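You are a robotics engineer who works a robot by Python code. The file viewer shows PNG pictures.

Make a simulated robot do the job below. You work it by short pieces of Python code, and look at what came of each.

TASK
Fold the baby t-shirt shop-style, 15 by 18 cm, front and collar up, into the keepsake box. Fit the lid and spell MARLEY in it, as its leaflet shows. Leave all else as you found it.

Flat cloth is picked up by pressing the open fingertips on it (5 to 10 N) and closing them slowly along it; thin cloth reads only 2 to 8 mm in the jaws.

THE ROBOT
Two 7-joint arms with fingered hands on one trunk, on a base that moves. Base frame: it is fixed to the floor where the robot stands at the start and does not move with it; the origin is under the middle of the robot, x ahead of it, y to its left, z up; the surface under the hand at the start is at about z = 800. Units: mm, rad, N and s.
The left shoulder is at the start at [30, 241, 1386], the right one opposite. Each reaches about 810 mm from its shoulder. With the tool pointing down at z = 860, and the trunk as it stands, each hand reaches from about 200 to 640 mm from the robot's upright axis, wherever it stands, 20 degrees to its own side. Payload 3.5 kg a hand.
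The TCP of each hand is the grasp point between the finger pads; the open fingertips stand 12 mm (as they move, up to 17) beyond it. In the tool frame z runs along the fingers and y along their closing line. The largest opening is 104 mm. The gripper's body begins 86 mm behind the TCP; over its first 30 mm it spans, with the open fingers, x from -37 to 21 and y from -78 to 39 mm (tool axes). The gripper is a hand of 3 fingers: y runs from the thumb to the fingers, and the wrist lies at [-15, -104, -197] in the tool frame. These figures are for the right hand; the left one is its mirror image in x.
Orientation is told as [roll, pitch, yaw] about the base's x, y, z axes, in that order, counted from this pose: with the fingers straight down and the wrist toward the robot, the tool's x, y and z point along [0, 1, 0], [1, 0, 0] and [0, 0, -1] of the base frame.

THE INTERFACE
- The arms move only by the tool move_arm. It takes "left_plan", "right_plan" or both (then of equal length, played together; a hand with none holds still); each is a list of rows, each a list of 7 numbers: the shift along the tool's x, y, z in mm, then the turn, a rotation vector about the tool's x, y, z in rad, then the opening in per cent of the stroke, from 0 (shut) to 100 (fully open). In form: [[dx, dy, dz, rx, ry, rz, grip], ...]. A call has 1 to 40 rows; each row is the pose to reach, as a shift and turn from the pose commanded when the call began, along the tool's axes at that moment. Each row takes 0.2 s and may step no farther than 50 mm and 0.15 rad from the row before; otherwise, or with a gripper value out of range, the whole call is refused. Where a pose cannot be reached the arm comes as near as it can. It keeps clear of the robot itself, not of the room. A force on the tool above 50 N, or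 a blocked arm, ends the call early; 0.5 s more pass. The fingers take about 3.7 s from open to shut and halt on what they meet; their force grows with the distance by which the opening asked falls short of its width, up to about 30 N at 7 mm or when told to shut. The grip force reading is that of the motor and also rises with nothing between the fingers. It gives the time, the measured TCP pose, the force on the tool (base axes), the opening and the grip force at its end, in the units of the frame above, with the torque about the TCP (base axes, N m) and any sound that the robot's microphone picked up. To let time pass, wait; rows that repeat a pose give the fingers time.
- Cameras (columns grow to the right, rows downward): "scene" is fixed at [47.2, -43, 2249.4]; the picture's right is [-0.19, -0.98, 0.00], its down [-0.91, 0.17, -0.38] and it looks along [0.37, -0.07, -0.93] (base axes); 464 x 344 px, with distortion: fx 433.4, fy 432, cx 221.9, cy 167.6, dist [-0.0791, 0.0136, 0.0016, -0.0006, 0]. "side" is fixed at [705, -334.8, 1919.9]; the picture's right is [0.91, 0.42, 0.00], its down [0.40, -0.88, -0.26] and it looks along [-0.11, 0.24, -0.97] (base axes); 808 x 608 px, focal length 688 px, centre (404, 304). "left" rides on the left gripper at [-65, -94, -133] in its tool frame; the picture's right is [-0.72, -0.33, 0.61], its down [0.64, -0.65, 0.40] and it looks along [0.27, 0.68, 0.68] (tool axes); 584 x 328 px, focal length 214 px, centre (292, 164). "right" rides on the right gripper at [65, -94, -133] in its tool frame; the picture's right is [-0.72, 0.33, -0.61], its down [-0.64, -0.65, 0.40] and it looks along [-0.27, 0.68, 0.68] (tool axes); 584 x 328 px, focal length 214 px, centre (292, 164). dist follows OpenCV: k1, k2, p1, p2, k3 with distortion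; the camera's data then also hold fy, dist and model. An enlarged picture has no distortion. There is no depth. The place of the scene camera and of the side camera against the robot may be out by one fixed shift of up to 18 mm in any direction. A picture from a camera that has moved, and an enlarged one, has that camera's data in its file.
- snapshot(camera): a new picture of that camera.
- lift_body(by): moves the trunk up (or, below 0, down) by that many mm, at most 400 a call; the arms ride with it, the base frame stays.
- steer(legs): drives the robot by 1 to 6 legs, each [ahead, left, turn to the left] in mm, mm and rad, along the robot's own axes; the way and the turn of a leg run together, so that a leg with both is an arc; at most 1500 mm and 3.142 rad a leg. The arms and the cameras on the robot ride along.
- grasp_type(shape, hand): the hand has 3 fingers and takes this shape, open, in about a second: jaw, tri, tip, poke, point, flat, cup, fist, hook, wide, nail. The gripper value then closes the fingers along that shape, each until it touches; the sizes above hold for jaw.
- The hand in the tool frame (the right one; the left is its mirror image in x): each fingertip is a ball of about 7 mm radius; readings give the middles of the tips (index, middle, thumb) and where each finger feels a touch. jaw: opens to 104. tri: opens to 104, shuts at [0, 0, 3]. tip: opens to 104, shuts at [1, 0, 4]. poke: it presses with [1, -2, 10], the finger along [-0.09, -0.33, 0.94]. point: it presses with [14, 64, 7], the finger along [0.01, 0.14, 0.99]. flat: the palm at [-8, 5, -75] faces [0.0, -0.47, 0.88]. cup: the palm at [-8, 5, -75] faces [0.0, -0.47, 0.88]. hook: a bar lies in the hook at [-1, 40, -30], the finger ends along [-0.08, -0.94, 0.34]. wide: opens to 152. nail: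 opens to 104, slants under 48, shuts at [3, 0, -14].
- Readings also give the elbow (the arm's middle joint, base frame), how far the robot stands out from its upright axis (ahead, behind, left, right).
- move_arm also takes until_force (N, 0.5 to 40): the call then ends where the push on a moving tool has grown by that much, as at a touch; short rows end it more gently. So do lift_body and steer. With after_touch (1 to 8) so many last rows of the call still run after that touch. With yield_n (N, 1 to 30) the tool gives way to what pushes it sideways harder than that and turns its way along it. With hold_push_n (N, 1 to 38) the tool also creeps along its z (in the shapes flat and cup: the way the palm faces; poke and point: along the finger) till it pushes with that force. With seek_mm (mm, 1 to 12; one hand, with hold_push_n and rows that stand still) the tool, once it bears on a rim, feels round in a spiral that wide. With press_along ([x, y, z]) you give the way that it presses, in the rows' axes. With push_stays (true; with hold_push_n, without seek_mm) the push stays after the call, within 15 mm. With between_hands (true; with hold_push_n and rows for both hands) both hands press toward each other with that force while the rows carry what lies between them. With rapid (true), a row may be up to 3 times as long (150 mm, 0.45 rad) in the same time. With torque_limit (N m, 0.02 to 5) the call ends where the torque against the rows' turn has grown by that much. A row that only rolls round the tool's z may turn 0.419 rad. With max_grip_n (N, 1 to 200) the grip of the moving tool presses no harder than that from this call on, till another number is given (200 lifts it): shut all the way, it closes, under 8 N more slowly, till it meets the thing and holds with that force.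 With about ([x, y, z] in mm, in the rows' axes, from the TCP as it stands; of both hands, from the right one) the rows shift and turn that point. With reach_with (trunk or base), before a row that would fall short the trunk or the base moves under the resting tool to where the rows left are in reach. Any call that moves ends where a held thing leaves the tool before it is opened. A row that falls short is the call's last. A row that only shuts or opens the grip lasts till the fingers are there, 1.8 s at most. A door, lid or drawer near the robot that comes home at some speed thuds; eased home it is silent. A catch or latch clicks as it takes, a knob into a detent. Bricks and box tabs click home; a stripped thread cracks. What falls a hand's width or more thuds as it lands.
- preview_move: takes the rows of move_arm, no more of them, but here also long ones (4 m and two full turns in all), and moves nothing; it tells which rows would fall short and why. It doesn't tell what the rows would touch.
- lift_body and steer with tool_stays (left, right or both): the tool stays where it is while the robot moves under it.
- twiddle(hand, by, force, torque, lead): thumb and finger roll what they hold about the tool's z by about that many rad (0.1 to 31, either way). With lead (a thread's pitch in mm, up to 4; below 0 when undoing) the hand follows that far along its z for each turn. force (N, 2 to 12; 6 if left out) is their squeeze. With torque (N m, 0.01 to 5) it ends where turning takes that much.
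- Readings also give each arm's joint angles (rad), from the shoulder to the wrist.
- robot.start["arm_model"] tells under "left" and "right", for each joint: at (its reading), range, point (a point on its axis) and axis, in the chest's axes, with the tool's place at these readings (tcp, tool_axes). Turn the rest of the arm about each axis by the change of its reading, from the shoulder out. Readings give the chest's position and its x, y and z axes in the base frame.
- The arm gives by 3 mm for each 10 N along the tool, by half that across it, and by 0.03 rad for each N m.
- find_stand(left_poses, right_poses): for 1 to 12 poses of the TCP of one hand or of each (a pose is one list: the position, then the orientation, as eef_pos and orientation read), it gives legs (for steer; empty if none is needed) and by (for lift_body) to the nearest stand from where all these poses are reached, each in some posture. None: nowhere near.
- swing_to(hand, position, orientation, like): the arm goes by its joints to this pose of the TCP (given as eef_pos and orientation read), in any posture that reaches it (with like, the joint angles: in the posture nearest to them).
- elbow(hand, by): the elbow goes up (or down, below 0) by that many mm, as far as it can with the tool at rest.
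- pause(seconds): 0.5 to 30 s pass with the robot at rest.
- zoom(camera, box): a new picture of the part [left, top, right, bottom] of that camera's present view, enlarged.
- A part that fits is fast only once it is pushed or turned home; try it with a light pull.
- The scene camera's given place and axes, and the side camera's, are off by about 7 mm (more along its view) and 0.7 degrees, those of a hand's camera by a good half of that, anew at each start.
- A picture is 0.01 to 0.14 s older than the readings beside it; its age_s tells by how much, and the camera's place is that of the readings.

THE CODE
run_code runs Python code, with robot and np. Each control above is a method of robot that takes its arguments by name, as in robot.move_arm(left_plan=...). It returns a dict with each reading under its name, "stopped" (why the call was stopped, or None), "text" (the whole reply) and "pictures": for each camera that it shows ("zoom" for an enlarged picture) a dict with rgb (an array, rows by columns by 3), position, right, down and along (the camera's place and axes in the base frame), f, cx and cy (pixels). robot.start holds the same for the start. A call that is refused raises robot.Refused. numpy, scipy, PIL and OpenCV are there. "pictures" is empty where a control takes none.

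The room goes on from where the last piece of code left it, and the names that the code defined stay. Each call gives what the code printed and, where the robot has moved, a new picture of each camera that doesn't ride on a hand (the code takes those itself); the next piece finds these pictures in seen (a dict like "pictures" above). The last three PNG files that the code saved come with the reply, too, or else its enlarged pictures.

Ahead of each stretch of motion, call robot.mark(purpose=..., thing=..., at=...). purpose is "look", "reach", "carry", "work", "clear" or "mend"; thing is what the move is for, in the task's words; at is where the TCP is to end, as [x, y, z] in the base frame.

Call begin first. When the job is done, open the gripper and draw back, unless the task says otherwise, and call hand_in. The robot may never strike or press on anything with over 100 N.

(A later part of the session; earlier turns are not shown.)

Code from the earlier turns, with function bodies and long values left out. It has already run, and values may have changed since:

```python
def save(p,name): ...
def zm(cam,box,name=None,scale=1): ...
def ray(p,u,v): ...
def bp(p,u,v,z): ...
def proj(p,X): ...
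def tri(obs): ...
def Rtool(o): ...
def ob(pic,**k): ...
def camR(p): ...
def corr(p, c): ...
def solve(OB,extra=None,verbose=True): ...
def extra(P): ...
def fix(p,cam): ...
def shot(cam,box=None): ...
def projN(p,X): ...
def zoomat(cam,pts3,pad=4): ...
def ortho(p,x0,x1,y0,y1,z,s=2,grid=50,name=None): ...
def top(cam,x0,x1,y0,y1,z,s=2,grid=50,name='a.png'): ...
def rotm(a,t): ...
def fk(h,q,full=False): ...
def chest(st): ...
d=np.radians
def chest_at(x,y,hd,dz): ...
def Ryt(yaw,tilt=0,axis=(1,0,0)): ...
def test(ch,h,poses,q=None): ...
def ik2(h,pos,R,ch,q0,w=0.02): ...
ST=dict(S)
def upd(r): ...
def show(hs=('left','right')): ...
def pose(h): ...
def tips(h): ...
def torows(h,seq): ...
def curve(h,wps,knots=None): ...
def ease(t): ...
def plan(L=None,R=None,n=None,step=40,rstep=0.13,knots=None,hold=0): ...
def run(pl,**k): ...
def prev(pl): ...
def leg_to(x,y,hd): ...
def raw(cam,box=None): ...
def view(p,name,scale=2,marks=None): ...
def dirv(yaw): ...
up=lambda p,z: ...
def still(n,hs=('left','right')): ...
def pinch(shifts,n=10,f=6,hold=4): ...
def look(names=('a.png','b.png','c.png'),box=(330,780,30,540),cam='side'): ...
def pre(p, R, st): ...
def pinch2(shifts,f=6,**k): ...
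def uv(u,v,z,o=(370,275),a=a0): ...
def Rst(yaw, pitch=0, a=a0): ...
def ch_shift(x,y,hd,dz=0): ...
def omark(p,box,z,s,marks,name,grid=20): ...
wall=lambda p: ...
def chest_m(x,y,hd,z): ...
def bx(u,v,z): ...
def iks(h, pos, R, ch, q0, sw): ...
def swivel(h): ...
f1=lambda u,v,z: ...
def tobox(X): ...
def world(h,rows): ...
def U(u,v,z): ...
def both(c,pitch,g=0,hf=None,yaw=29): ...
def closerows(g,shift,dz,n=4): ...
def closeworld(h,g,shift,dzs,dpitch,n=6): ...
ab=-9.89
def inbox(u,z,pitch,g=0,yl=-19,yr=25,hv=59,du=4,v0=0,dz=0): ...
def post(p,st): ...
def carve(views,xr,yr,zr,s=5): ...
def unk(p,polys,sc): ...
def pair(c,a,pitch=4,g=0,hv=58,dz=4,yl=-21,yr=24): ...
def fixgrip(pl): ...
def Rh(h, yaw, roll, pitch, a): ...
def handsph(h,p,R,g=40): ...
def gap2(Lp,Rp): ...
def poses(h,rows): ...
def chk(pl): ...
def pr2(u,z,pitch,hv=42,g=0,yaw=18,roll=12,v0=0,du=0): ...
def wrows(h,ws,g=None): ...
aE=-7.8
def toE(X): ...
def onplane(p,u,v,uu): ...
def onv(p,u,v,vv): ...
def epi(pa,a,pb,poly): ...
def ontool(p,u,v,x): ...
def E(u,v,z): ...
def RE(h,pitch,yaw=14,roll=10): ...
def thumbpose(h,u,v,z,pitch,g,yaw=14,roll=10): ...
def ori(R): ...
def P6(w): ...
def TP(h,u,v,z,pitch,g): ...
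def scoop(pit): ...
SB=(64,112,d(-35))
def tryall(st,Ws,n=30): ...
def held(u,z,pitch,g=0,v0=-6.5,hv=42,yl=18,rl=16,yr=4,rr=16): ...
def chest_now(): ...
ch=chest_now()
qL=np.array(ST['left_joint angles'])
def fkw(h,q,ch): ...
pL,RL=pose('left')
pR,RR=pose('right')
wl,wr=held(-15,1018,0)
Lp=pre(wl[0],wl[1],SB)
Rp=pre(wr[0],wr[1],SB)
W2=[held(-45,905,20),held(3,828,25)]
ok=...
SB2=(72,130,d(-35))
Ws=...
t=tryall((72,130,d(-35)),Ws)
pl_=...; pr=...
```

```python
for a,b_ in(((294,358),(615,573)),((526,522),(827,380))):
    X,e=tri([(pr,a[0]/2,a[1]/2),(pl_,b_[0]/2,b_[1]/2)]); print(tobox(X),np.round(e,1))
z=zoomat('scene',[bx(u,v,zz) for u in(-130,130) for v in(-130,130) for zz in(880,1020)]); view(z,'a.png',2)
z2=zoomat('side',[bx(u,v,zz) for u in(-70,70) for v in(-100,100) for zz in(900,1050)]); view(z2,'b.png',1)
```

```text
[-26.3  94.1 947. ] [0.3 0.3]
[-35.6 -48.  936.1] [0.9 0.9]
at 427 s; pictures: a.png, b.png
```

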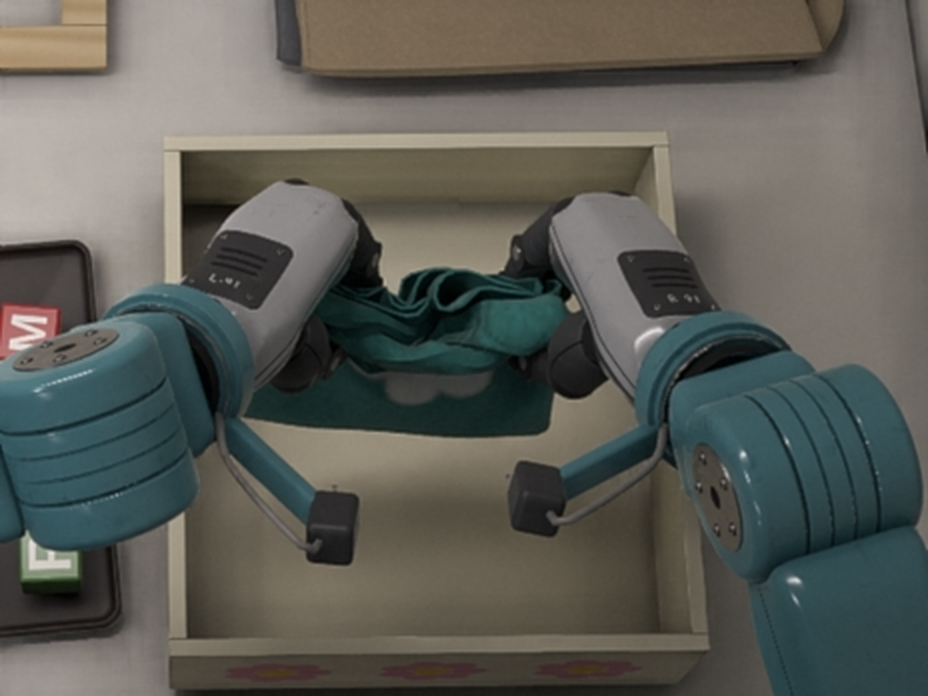

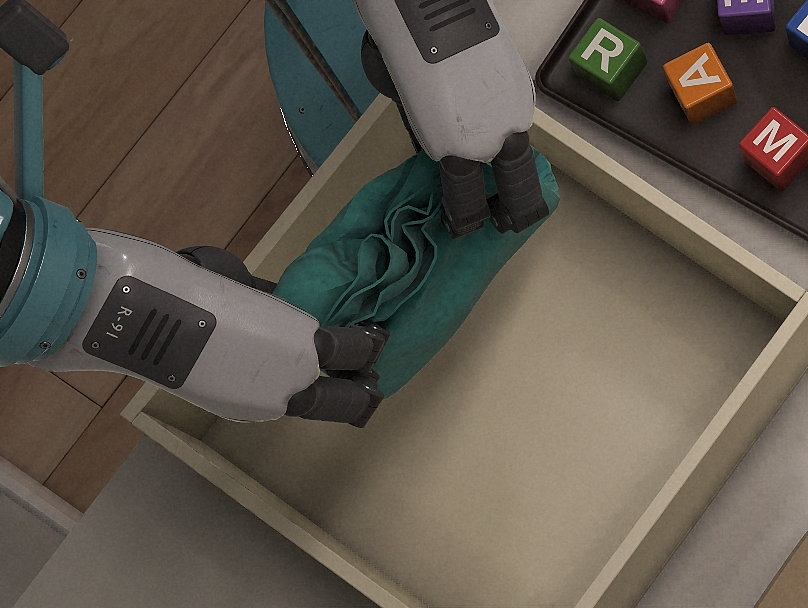

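```python
aH=ab+0.5
def H(u,z,pitch,g=0,**k): return held(u,z,pitch,g,v0=-9.5,**k)
W=[H(-38,965,11),H(-54,908,20),H(-38,880,24),H(-12,850,27),H(-1,830,27)]
pl=fixgrip(plan(L=[w[0] for w in W],R=[w[1] for w in W],n=14)); chk(pl)
def boxgap(h,w):
    c,r=handsph(h,*w); m=1e9
    for X,rr in zip(c,r):
        u,v,z=tobox(X); dz=max(0,z-889.6)
        du=max(0,120-abs(u),abs(u)-127); dv=max(0,117.5-abs(v),abs(v)-124.5)
        g1=np.hypot(np.hypot(du,max(0,abs(v)-124.5)),dz); g2=np.hypot(np.hypot(dv,max(0,abs(u)-127)),dz)
        m=min(m,g1-rr,g2-rr,z-808-rr)
    return m
def chkbox(pl):
    for h in('left','right'):
        if h+'_plan' in pl: print(h,[int(boxgap(h,w)) for w in poses(h,pl[h+'_plan'])])
chkbox(pl)
t=robot.preview_move(**pl)['text']; print(t[:200])
if t.startswith('every row'):
    run(pl); show(); print(wall(ST['right_elbow']))
    pr=shot('right'); view(pr,'a.png',2)
    z=zoomat('scene',[bx(u,v,zz) for u in(-130,130) for v in(-130,130) for zz in(808,890)]); view(z,'b.png',2)
    z2=zoomat('side',[bx(u,v,zz) for u in(-120,120) for v in(-120,120) for zz in(808,890)]); view(z2,'c.png',1)
```

```text
gap [29, 29, 29, 29, 29, 28, 29, 29, 29, 29, 29, 29, 29, 29]
left [125, 120, 113, 104, 94, 76, 59, 46, 48, 44, 31, 20, 11, 4]
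right [129, 119, 106, 91, 77, 63, 53, 44, 38, 32, 25, 17, 11, 5]
every row is in reach
left fingertips at the last pose, as now bent (base frame): [[389.0, -210.0, 826.0], [393.0, -193.0, 819.0], [377.0, -196.0, 832.0]]
right fingertips at the last pose, as now ben
t 430.2 stopped None base [65.3, 126.5, -0.613] chest [79.0, 122.1, 1355.5]
  left pos [384.4, -198.6, 831.1] ori [-23.4  20.8 -27.8] F [-1.3, -3.0, 2.8] gap 5.0 gf 30.4 
     tips [[-7.7, 10.7, 3.3], [11.1, 9.7, 3.5], [-1.2, -6.4, 2.1]] elb [372.0, 161.0, 1129.0] q [0.73, -0.05, -1.23, 0.92, 0.51, -0.86, 1.33]
  right pos [370.8, -281.2, 831.3] ori [17.8 25.9 -5.1] F [-1.5, 1.0, 5.9] gap 2.2 gf 30.3 
     tips [[5.6, 10.0, 3.8], [-10.9, 7.4, 2.9], [2.0, -7.2, 2.0]] elb [117.0, -254.0, 1158.0] q [0.83, 0.23, -0.87, 0.64, 1.09, -1.09, -0.21]
218.74232432230923
at 430 s; pictures: scene, side, a.png, b.png, c.png
```

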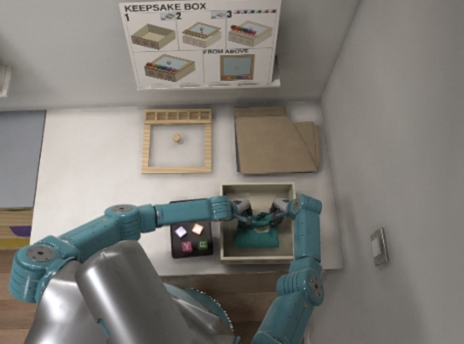

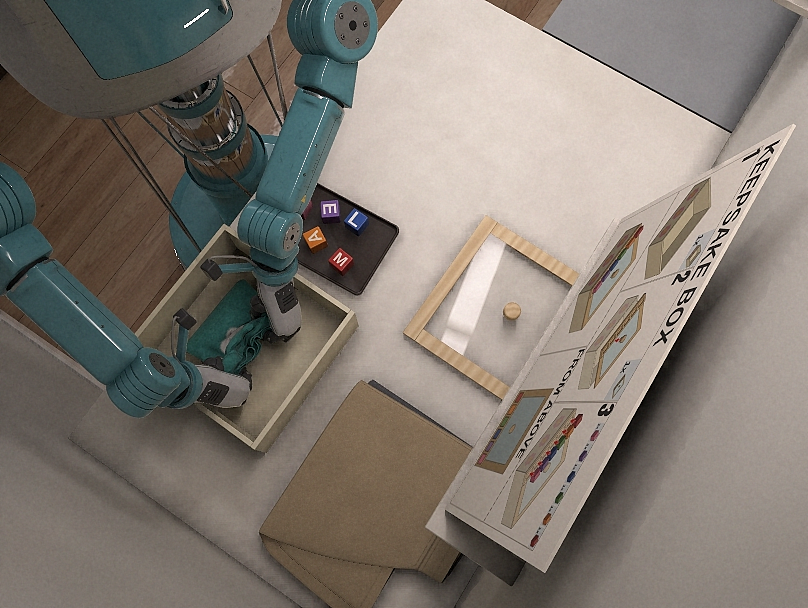

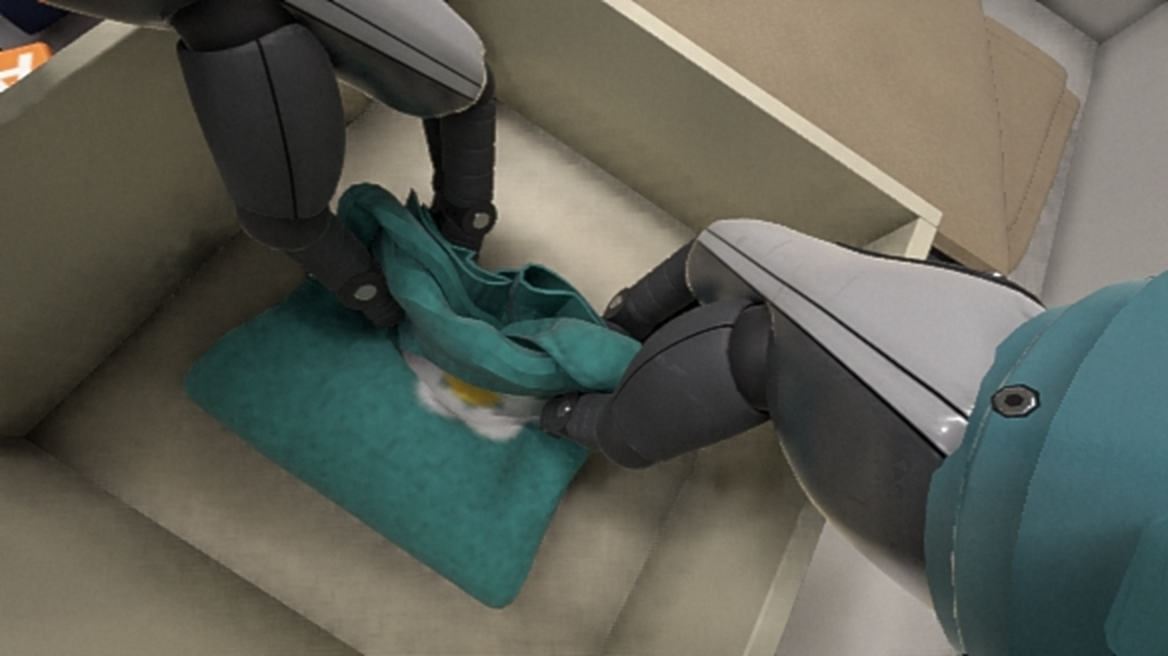

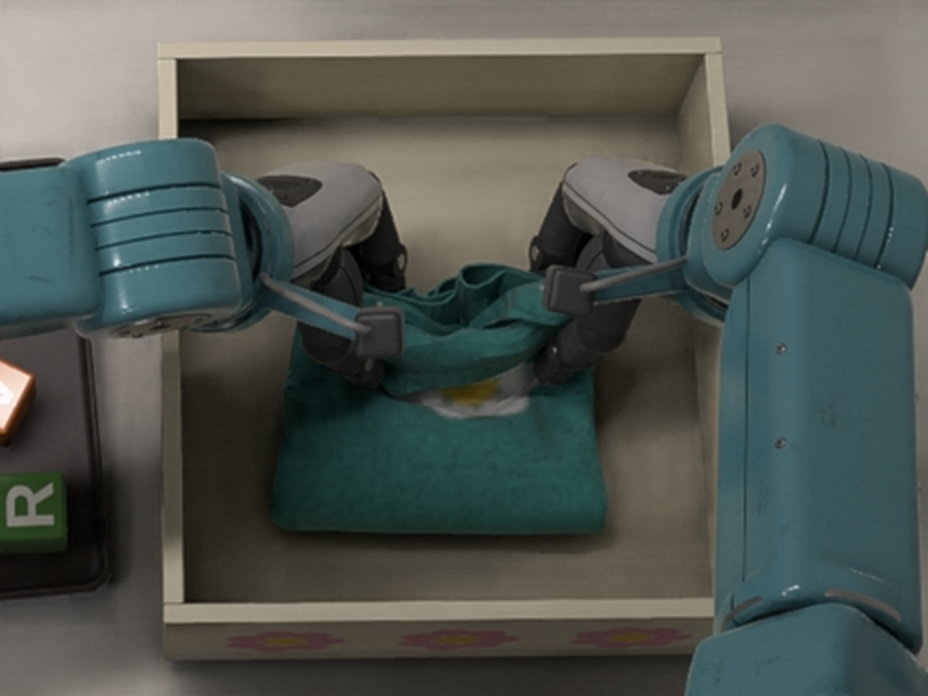

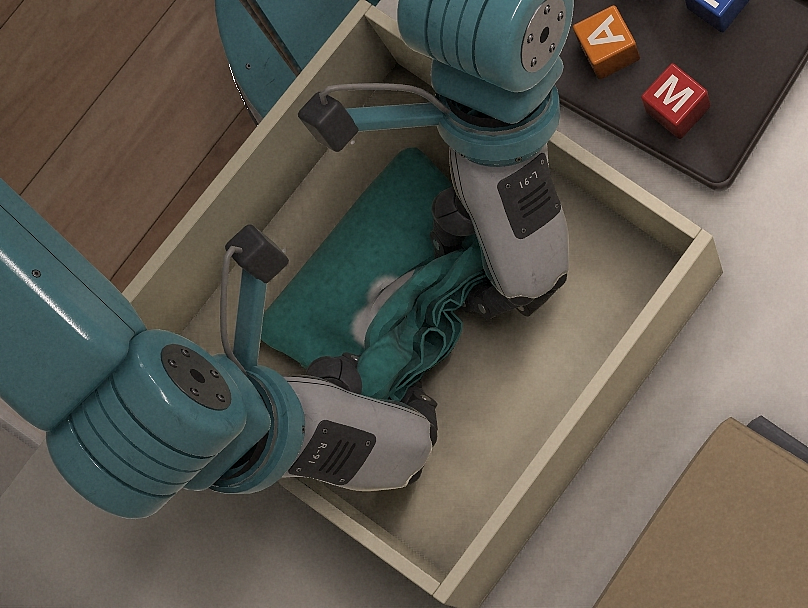

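```python
robot.mark(purpose='clear',thing='baby t-shirt: let go and lay the collar flat',at=[float(x) for x in bx(62,-51,850)])
def HT(u,z,pitch,g,hv=42,**k):
    out=[]
    for w in H(0,0,pitch,g,hv=hv,**k):
        t=w[1]@np.array([0,-(7.5+0.52*g),2.]); p=w[0]+dirv(ab)*(u-t@dirv(ab))+[0,0,z-t[2]]
        out.append((p,w[1],g))
    return out
W=[HT(-8,834,20,16),HT(-5,836,8,30)]
pl=plan(L=[w[0] for w in W],R=[w[1] for w in W],n=7,hold=1)
for k in pl:
    for r_ in pl[k]: r_[6]=max(r_[6],15)
chk(pl); chkbox(pl)
t=robot.preview_move(**pl)['text']; print(t[:100])
def boxviews():
    global pr,pl_
    pr=shot('right'); view(pr,'a.png',2)
    pl_=shot('left'); view(pl_,'b.png',2)
    z=zoomat('scene',[bx(u,v,zz) for u in(-130,130) for v in(-130,130) for zz in(808,890)]); view(z,'c.png',2)
if t.startswith('every row'):
    run(pl); show(); boxviews()
```

```text
gap [28, 28, 29, 29, 29, 29, 29, 29]
left [3, 4, 5, 7, 9, 12, 13, 13]
right [3, 3, 3, 4, 6, 8, 10, 10]
every row is in reach
left fingertips at the last pose, as now bent (base frame): [[408.0, -213.0, 8
t 432.6 stopped None base [65.3, 126.5, -0.613] chest [79.3, 121.9, 1354.9]
  left pos [402.3, -201.6, 836.2] ori [-17.9   2.8 -26.8] F [-0.5, -1.7, -0.6] gap 31.2 gf 0.1 
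     tips [[-6.7, 22.5, 4.0], [11.3, 22.1, 4.3], [0.1, -22.8, 3.1]] elb [371.0, 170.0, 1122.0] q [0.71, -0.02, -1.38, 1.05, 0.07, -0.91, 1.65]
  right pos [389.1, -283.4, 834.4] ori [16.4  6.8 -5.6] F [-0.4, -0.1, 2.7] gap 29.5 gf 0.0 
     tips [[6.6, 21.3, 3.9], [-10.9, 22.9, 4.4], [-0.1, -23.4, 3.0]] elb [51.0, -265.0, 1127.0] q [0.63, 0.38, -0.78, 0.99, 1.1, -0.83, -0.24]
at 433 s; pictures: scene, side, a.png, b.png, c.png
```

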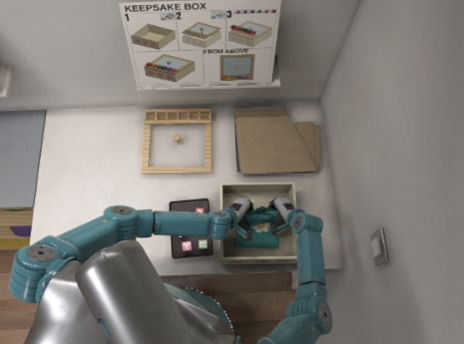

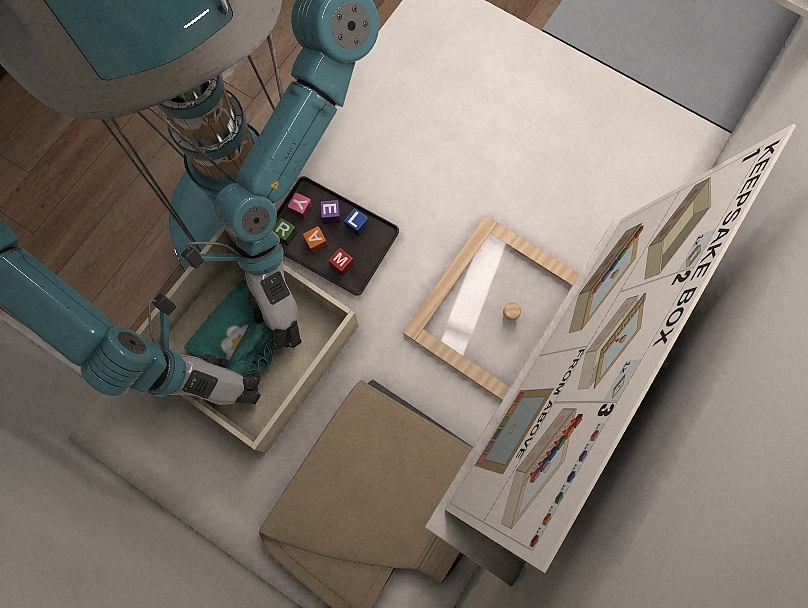

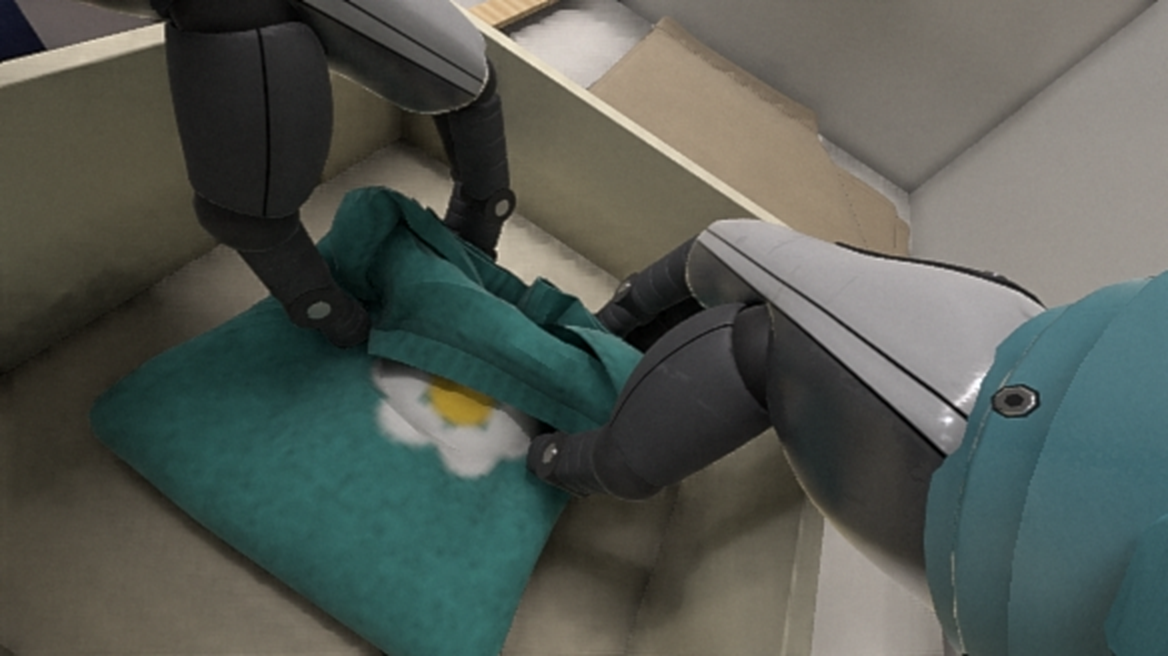

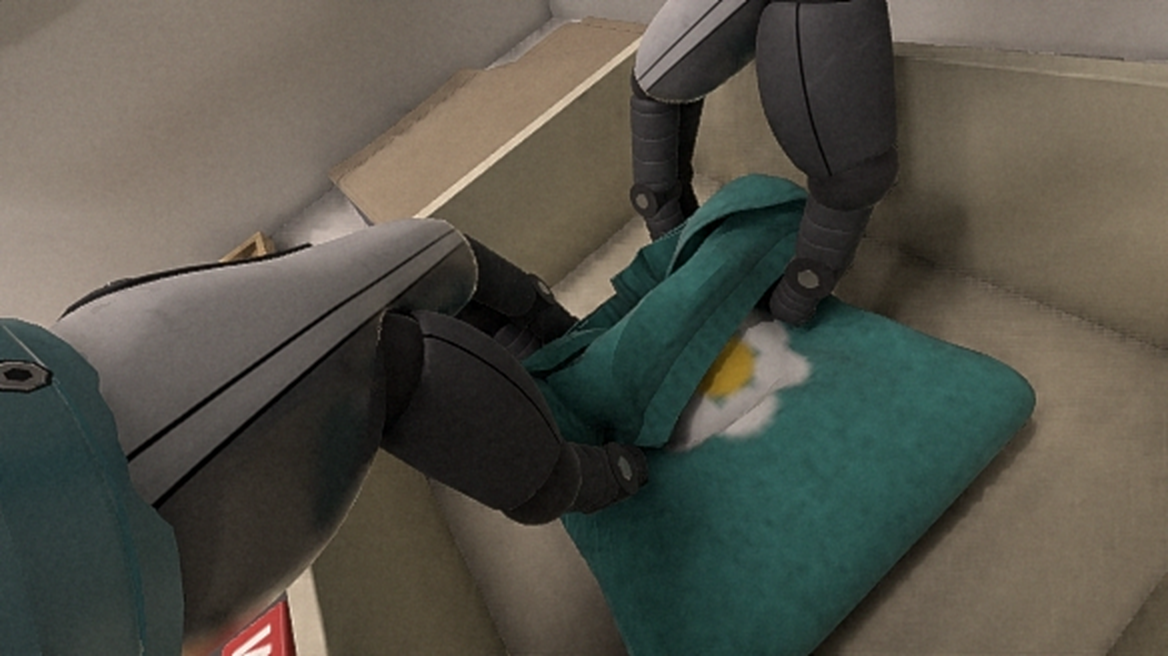

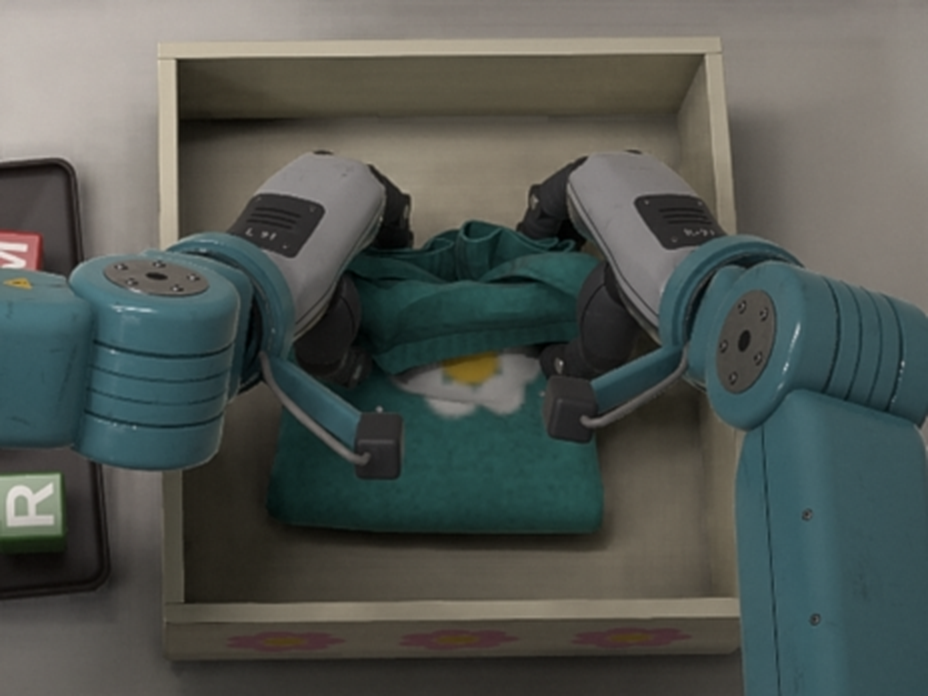

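```python
W=[HT(7,834,4,30,hv=39),HT(19,846,-2,30,hv=37),HT(33,860,-9,28,hv=37),HT(47,868,-16,26,hv=37)]
pl=plan(L=[w[0] for w in W],R=[w[1] for w in W],n=9)
chk(pl); chkbox(pl)
t=robot.preview_move(**pl)['text']; print(t[:100])
if t.startswith('every row') and min(boxgap(h,w) for h in('left','right') for w in poses(h,pl[h+'_plan']))>3:
    run(pl); show(); boxviews()
```

```text
gap [26, 23, 21, 19, 18, 19, 19, 19, 19]
left [13, 14, 20, 26, 21, 17, 16, 16, 16]
right [10, 11, 17, 25, 20, 15, 13, 12, 12]
every row is in reach
left fingertips at the last pose, as now bent (base frame): [[465.0, -230.0, 8
t 435.1 stopped None base [65.3, 126.5, -0.613] chest [79.3, 122.0, 1355.9]
  left pos [448.5, -214.6, 877.2] ori [-10.  -20.  -28.1] F [1.2, -0.9, -0.3] gap 26.5 gf 0.0 
     tips [[-5.5, 20.0, 3.5], [10.8, 20.5, 4.1], [-0.4, -21.0, 2.2]] elb [374.0, 159.0, 1132.0] q [0.77, -0.04, -1.55, 1.05, -0.32, -1.07, 1.86]
  right pos [438.2, -288.8, 875.6] ori [ 14.8 -17.   -5.3] F [0.6, 0.3, -0.1] gap 27.0 gf 0.0 
     tips [[6.1, 21.3, 3.9], [-10.7, 21.3, 3.7], [0.2, -21.7, 3.3]] elb [27.0, -253.0, 1111.0] q [0.52, 0.38, -0.64, 1.09, 1.33, -0.53, -0.62]
at 435 s; pictures: scene, side, a.png, b.png, c.png
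```

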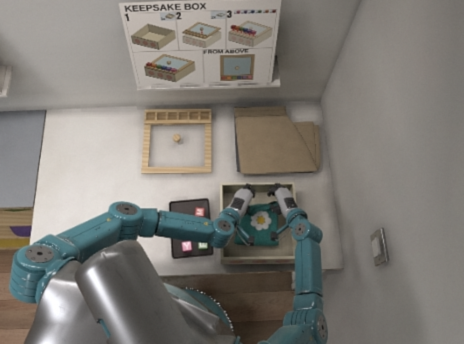

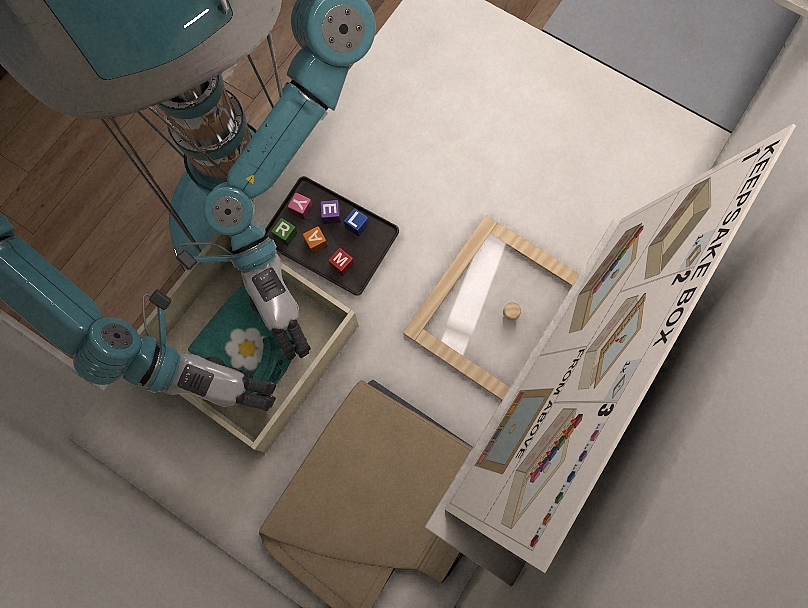

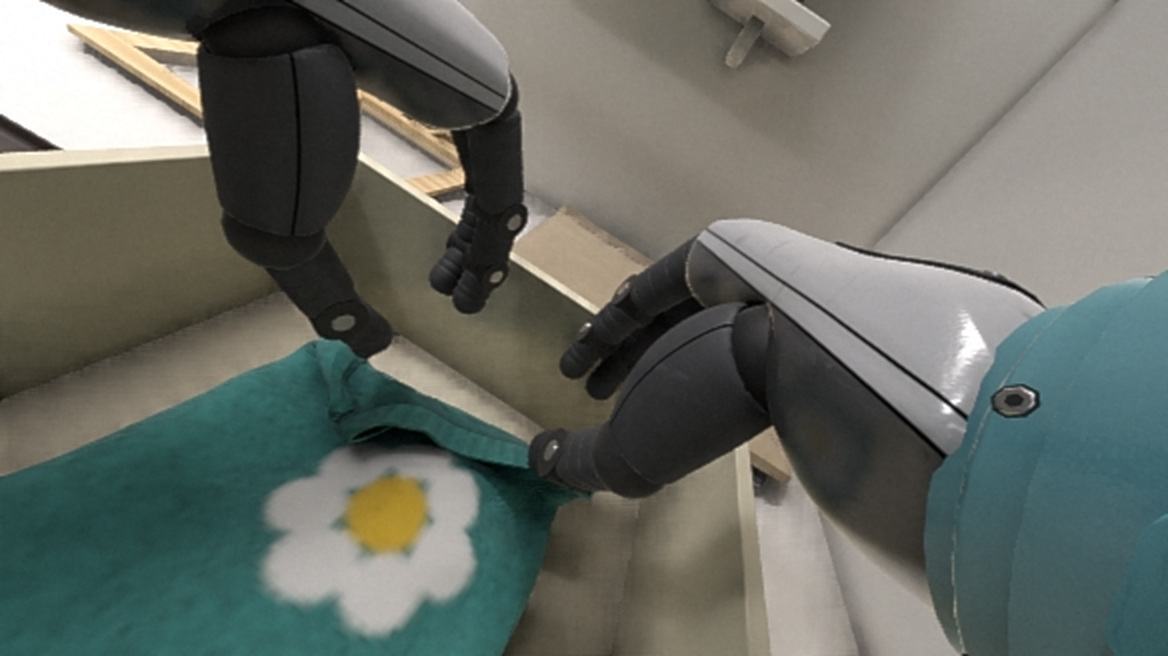

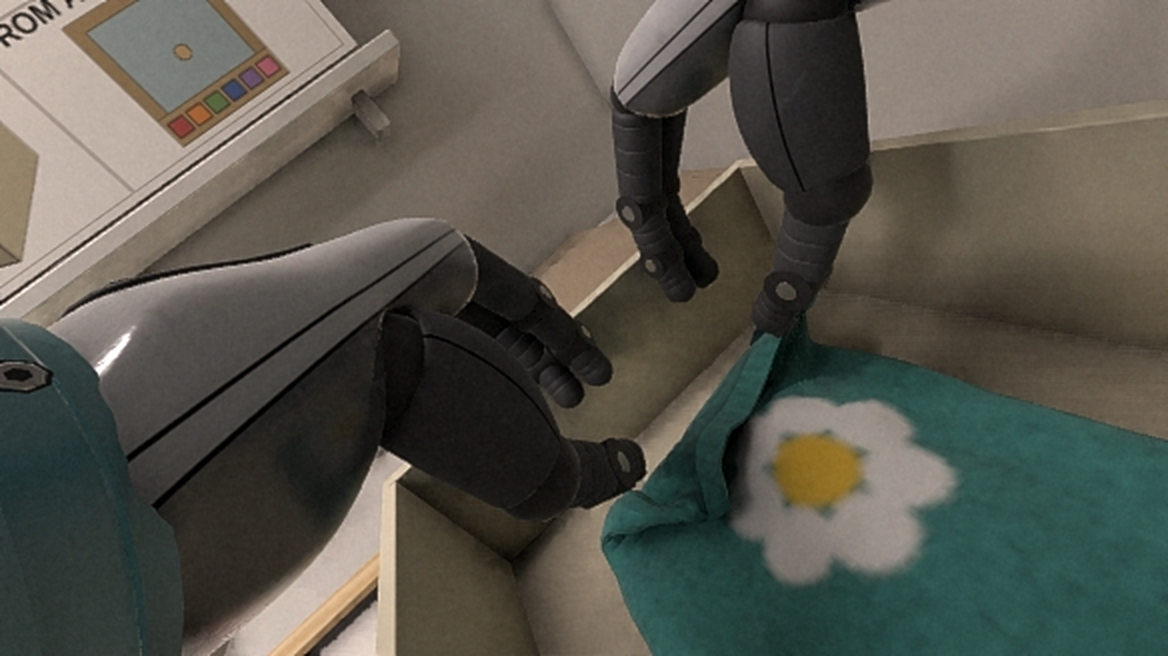

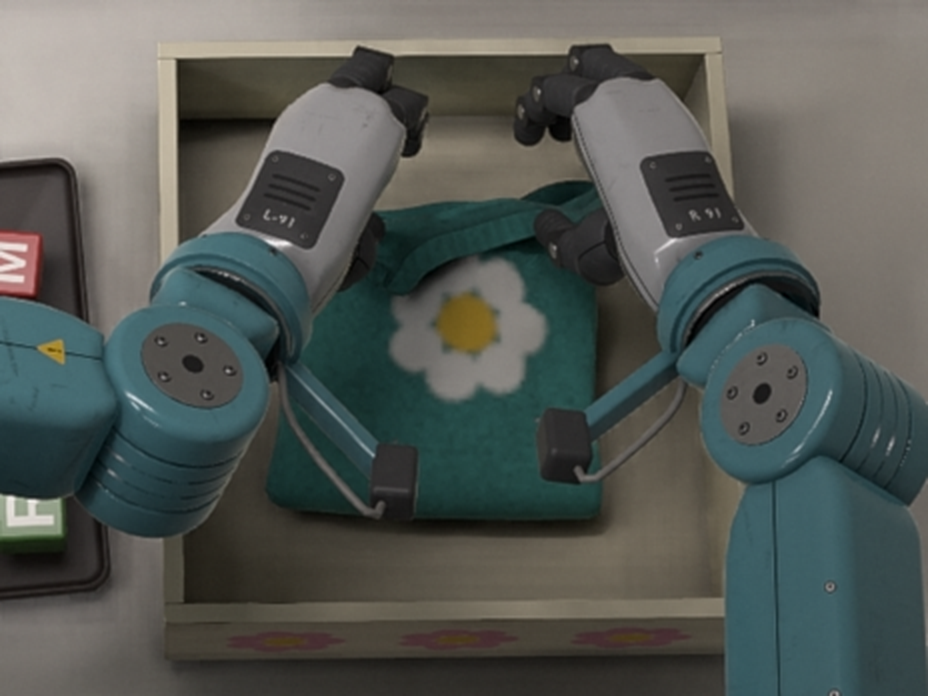

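```python
zr=robot.zoom(camera='right',box=[130,150,320,270])['pictures']['zoom']; view(zr,'a.png',2)
zl=robot.zoom(camera='left',box=[280,140,440,300])['pictures']['zoom']; view(zl,'b.png',2)
z2=zoomat('side',[bx(u,v,zz) for u in(-20,110) for v in(-85,85) for zz in(815,860)]); view(z2,'c.png',1)
for nm,a,b_ in(('Ltip',(350,441),(722,516)),('daisy',(386,513),(817,470)),('Lsh',(318,341),(606,540))):
    X,e=tri([(pr,a[0]/2,a[1]/2),(pl_,b_[0]/2,b_[1]/2)]); print(nm,tobox(X),np.round(e,1))
print([tobox(x).round() for x in tips('left')],[tobox(x).round() for x in tips('right')])
```

```text
Ltip [ 31.2  19.  830.1] [0.1 0.1]
daisy [  8.3 -11.4 843.8] [0.3 0.3]
Lsh [ 55.1  58.4 838.8] [0.4 0.4]
[array([ 81.,  16., 882.]), array([ 88.,  31., 879.]), array([ 46.,  33., 868.])] [array([ 87., -39., 880.]), array([ 90., -55., 876.]), array([ 47., -48., 866.])]
at 435 s; pictures: a.png, b.png, c.png
```

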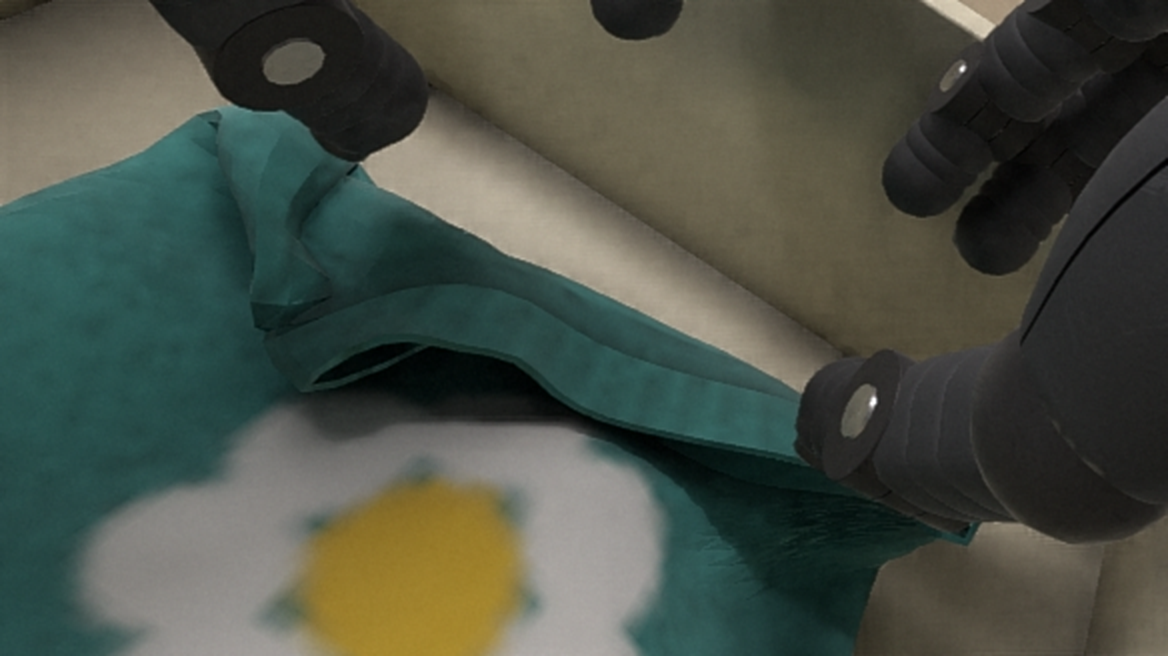

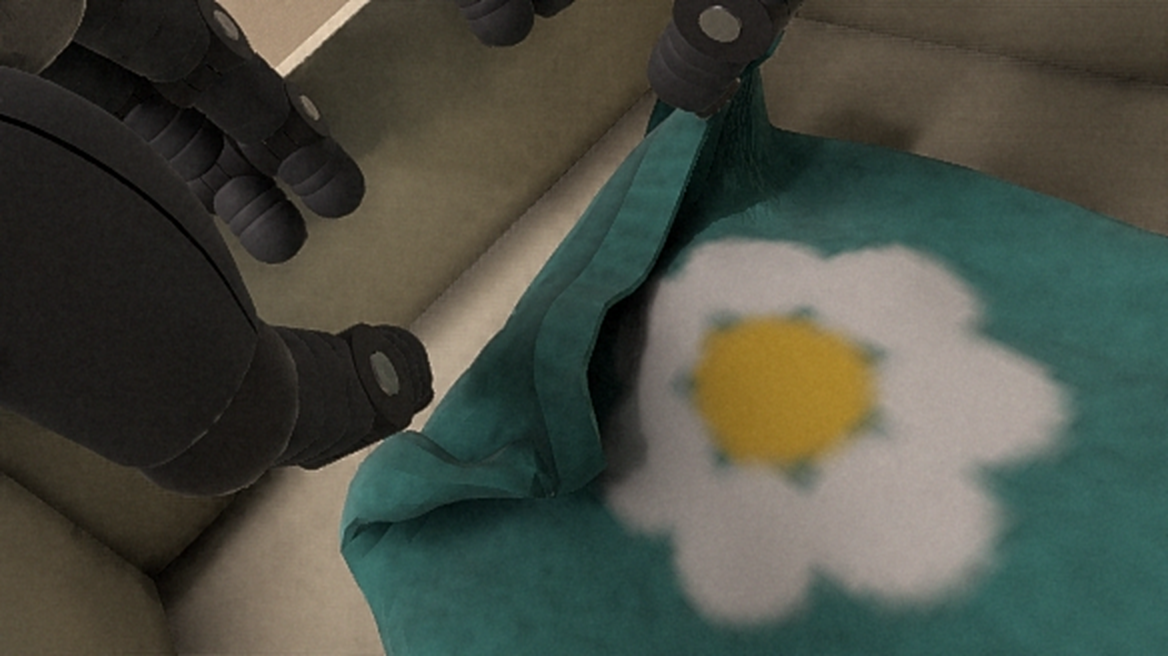

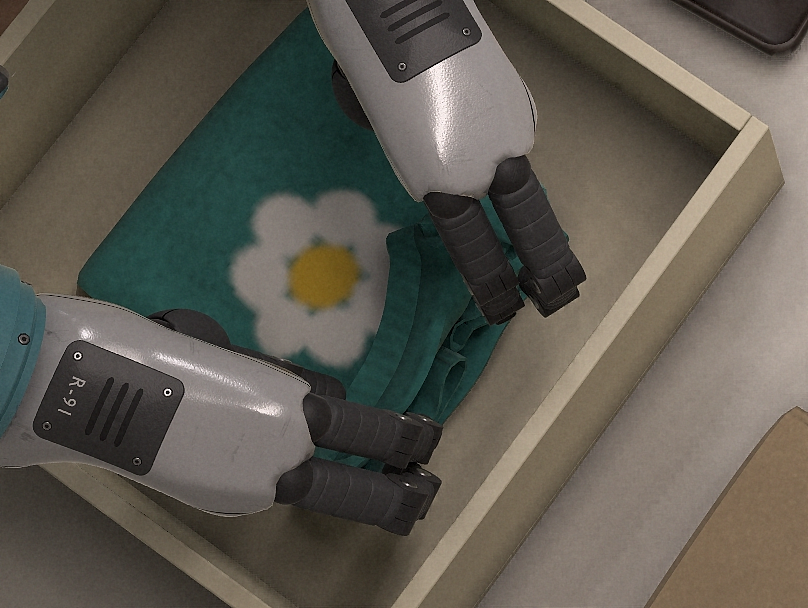

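```python
for nm,a,b_ in(('Rtip',(974,532),(779,52)),('mid',(520,362),(603,308)),('Ltip',(305,390),(603,470))):
    X,e=tri([(zr,a[0]/2,a[1]/2),(zl,b_[0]/2,b_[1]/2)]); print(nm,tobox(X),np.round(e,1))
def TB(h,u,v,z,pitch,g,yaw=None,roll=14):
    R=Rh(h,(14 if h=='left' else 4) if yaw is None else yaw,roll,pitch,ab); t=np.array([0,-(7.5+0.52*g),2.])
    return (bx(u,v,z)-R@t,R,g)
Lw=[TB('left',18,25,856,-16,26),TB('left',17,21,838,-17,26),TB('left',33,21,833,-21,26),TB('left',49,22,843,-28,24),TB('left',64,24,849,-35,20),TB('left',77,25,846,-41,16)]
Rw=[TB('right',40,-56,866,-17,26),TB('right',38,-57,858,-18,26),TB('right',44,-57,853,-22,26),TB('right',55,-56,852,-28,24),TB('right',66,-55,850,-35,20),TB('right',77,-54,846,-41,16)]
pl=plan(L=Lw,R=Rw,n=14)
chk(pl); chkbox(pl)
print(robot.preview_move(**pl)['text'])
```

```text
Rtip [ 46.8 -69.7 857.4] [4.9 4.9]
mid [ 34.3  -5.  854. ] [3.1 3.1]
Ltip [ 22.7  15.5 840.7] [3.6 3.6]
gap [19, 16, 12, 8, 7, 5, 3, 1, 1, 1, 2, 2, 2, 2]
left [22, 28, 35, 38, 23, 18, 19, 18, 15, 14, 12, 4, -2, -7]
right [15, 18, 19, 18, 15, 13, 12, 11, 10, 10, 8, 0, -4, -8]
left hand would fall short: row 8, 9, 10, 11, 12, 13, 14 (row 8: the arm would meet the robot's body; short by 10.0 mm and 0.052 rad; the last pose is in reach with the trunk moved by -100.0 mm; with reach_with the robot looks for a place from which the rows are in reach)
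left fingertips at the last pose, as now bent (base frame): [[482.0, -238.0, 869.0], [491.0, -223.0, 869.0], [458.0, -218.0, 841.0]]
right fingertips at the last pose, as now bent (base frame): [[475.0, -294.0, 870.0], [475.0, -310.0, 868.0], [442.0, -297.0, 841.0]]
at 435 s; pictures: scene, side
```

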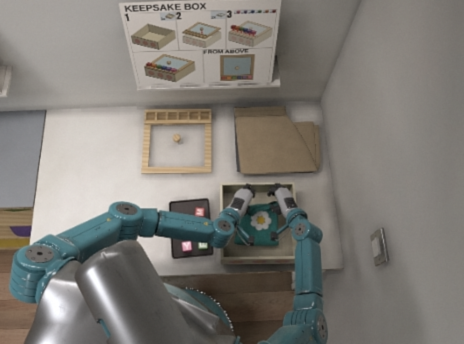

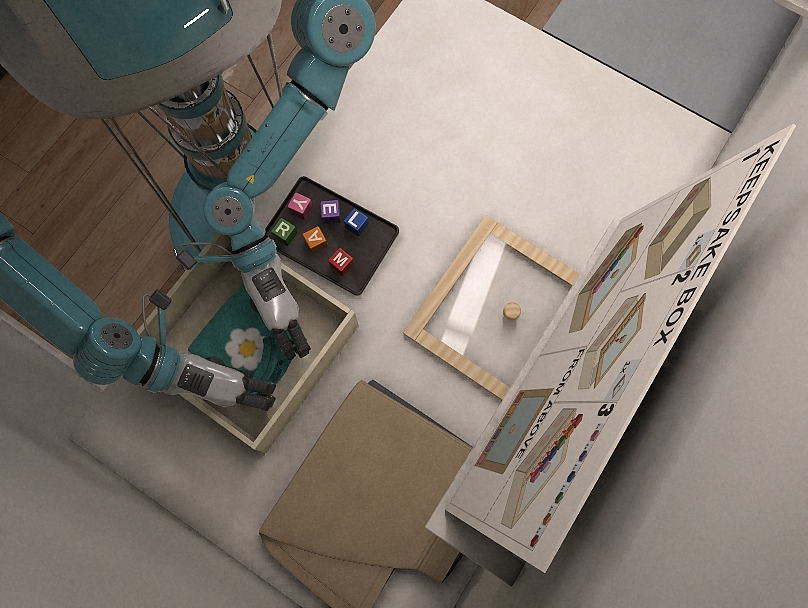

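```python
zr=shot('right',[130,150,320,270]); zl=shot('left',[280,140,440,300])
for nm,a,b_ in(('Rtip',(974,532),(779,52)),('mid',(520,362),(603,308)),('Ltip',(305,390),(603,470))):
    X,e=tri([(zr,a[0]/2,a[1]/2),(zl,b_[0]/2,b_[1]/2)]); print(nm,tobox(X),np.round(e,1))
for yl in(24,32):
    Lw=[TB('left',20,28,856,-14,26,yl-4),TB('left',18,24,838,-14,26,yl),TB('left',33,23,833,-17,25,yl),TB('left',48,24,843,-22,22,yl),TB('left',61,26,849,-27,18,yl),TB('left',72,27,847,-32,14,yl)]
    Rw=[TB('right',42,-58,866,-17,26,2),TB('right',40,-63,858,-18,26,0),TB('right',45,-64,854,-21,25,0),TB('right',54,-63,852,-26,22,0),TB('right',62,-62,850,-31,18,0),TB('right',70,-61,847,-35,14,0)]
    pl=plan(L=Lw,R=Rw,n=14)
    chk(pl); chkbox(pl)
    print(robot.preview_move(**pl)['text'][:330])
```

```text
Rtip [ 59.4 -76.1 844.9] [1.5 1.5]
mid [ 38.   -4.5 850.4] [0.5 0.5]
Ltip [ 24.4  16.3 839.2] [0.3 0.3]
gap [20, 20, 21, 22, 25, 27, 24, 22, 21, 21, 22, 22, 22, 22]
left [20, 25, 31, 35, 30, 21, 18, 19, 15, 12, 10, 8, 7, 6]
right [13, 15, 17, 17, 16, 14, 12, 11, 10, 10, 9, 8, 7, 7]
every row is in reach
left fingertips at the last pose, as now bent (base frame): [[476.0, -240.0, 865.0], [486.0, -227.0, 866.0], [452.0, -214.0, 842.0]]
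right fingertips at the last pose, as now bent (base frame): [[469.0, -302.0, 867.0], [468.0, -319.0, 864.0], [433.0, -302.0, 842.0]]
gap [21, 24, 27, 32, 35, 38, 36, 35, 34, 34, 35, 36, 36, 37]
left [20, 25, 30, 34, 38, 27, 19, 20, 20, 16, 13, 12, 10, 9]
right [13, 15, 17, 17, 16, 14, 12, 11, 10, 10, 9, 8, 7, 7]
every row is in reach
left fingertips at the last pose, as now bent (base frame): [[472.0, -243.0, 864.0], [484.0, -231.0, 866.0], [453.0, -213.0, 842.0]]
right fingertips at the last pose, as now bent (base frame): [[469.0, -302.0, 867.0], [468.0, -319.0, 864.0], [433.0, -302.0, 842.0]]
at 435 s; pictures: scene, side, 948_zoom.png, 949_zoom.png
```

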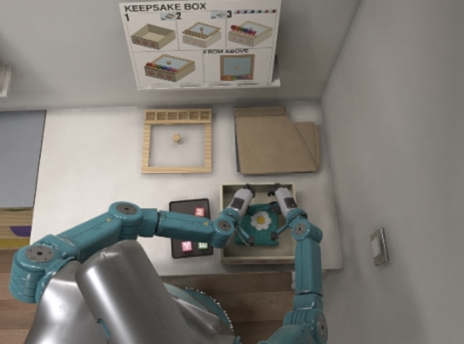

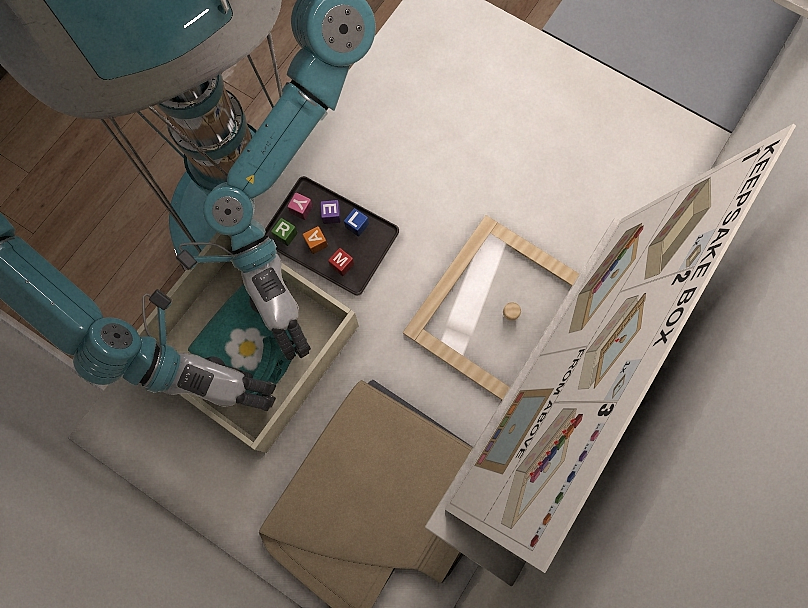

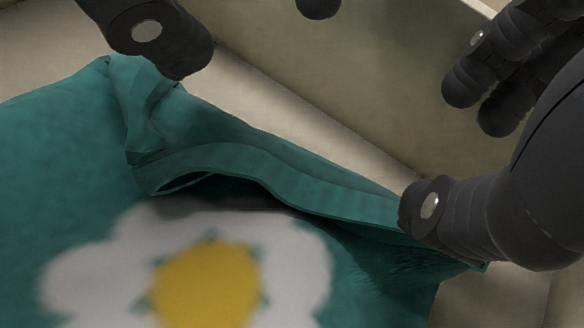

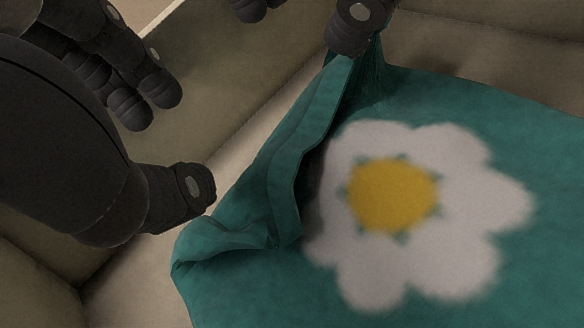

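```python
robot.mark(purpose='work',thing='baby t-shirt: turn the collar out flat',at=[float(x) for x in bx(84,18,856)])
yl=30
Lw=[TB('left',16,27,860,-14,26,yl-5),TB('left',11,22,841,-13,26,yl),TB('left',29,20,835,-16,25,yl),TB('left',46,22,845,-22,22,yl),TB('left',61,24,850,-27,18,yl),TB('left',73,25,846,-32,14,yl)]
Rw=[TB('right',40,-55,864,-17,26,2),TB('right',35,-60,852,-17,26,0),TB('right',42,-61,848,-20,25,0),TB('right',52,-61,848,-25,22,0),TB('right',62,-61,847,-31,18,0),TB('right',70,-60,844,-35,14,0)]
pl=plan(L=Lw,R=Rw,n=15)
chk(pl); chkbox(pl)
t=robot.preview_move(**pl)['text']; print(t[:100])
if t.startswith('every row') and min(boxgap(h,w) for h in('left','right') for w in poses(h,pl[h+'_plan']))>3:
    run(pl); show(); boxviews()
```

```text
gap [20, 21, 22, 25, 29, 33, 30, 28, 27, 27, 28, 29, 29, 29, 30]
left [21, 27, 33, 39, 40, 27, 21, 20, 24, 19, 15, 12, 10, 8, 7]
right [13, 15, 17, 19, 20, 17, 14, 12, 11, 10, 9, 8, 8, 7, 6]
every row is in reach
left fingertips at the last pose, as now bent (base frame): [[473.0, -244.0, 8
t 438.9 stopped None base [65.3, 126.5, -0.613] chest [79.1, 121.9, 1355.6]
  left pos [464.1, -227.1, 855.9] ori [  5.6 -34.2 -45.4] F [2.8, -1.3, -0.4] gap 14.0 gf 0.0 
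     tips [[-6.1, 14.3, 3.7], [10.9, 14.9, 4.0], [0.5, -15.3, 2.9]] elb [336.0, 134.0, 1129.0] q [0.74, -0.19, -1.69, 0.67, -0.68, -0.94, 1.98]
  right pos [449.5, -304.0, 854.7] ori [ 14.2 -35.3 -10.1] F [1.7, -0.3, -1.7] gap 9.2 gf 1.4 
     tips [[6.4, 10.6, 3.0], [-10.4, 13.0, 3.9], [0.0, -10.3, 1.7]] elb [47.0, -195.0, 1086.0] q [0.41, 0.14, -0.19, 0.79, 1.91, -0.58, -1.69]
at 440 s; pictures: scene, side, a.png, b.png, c.png
```

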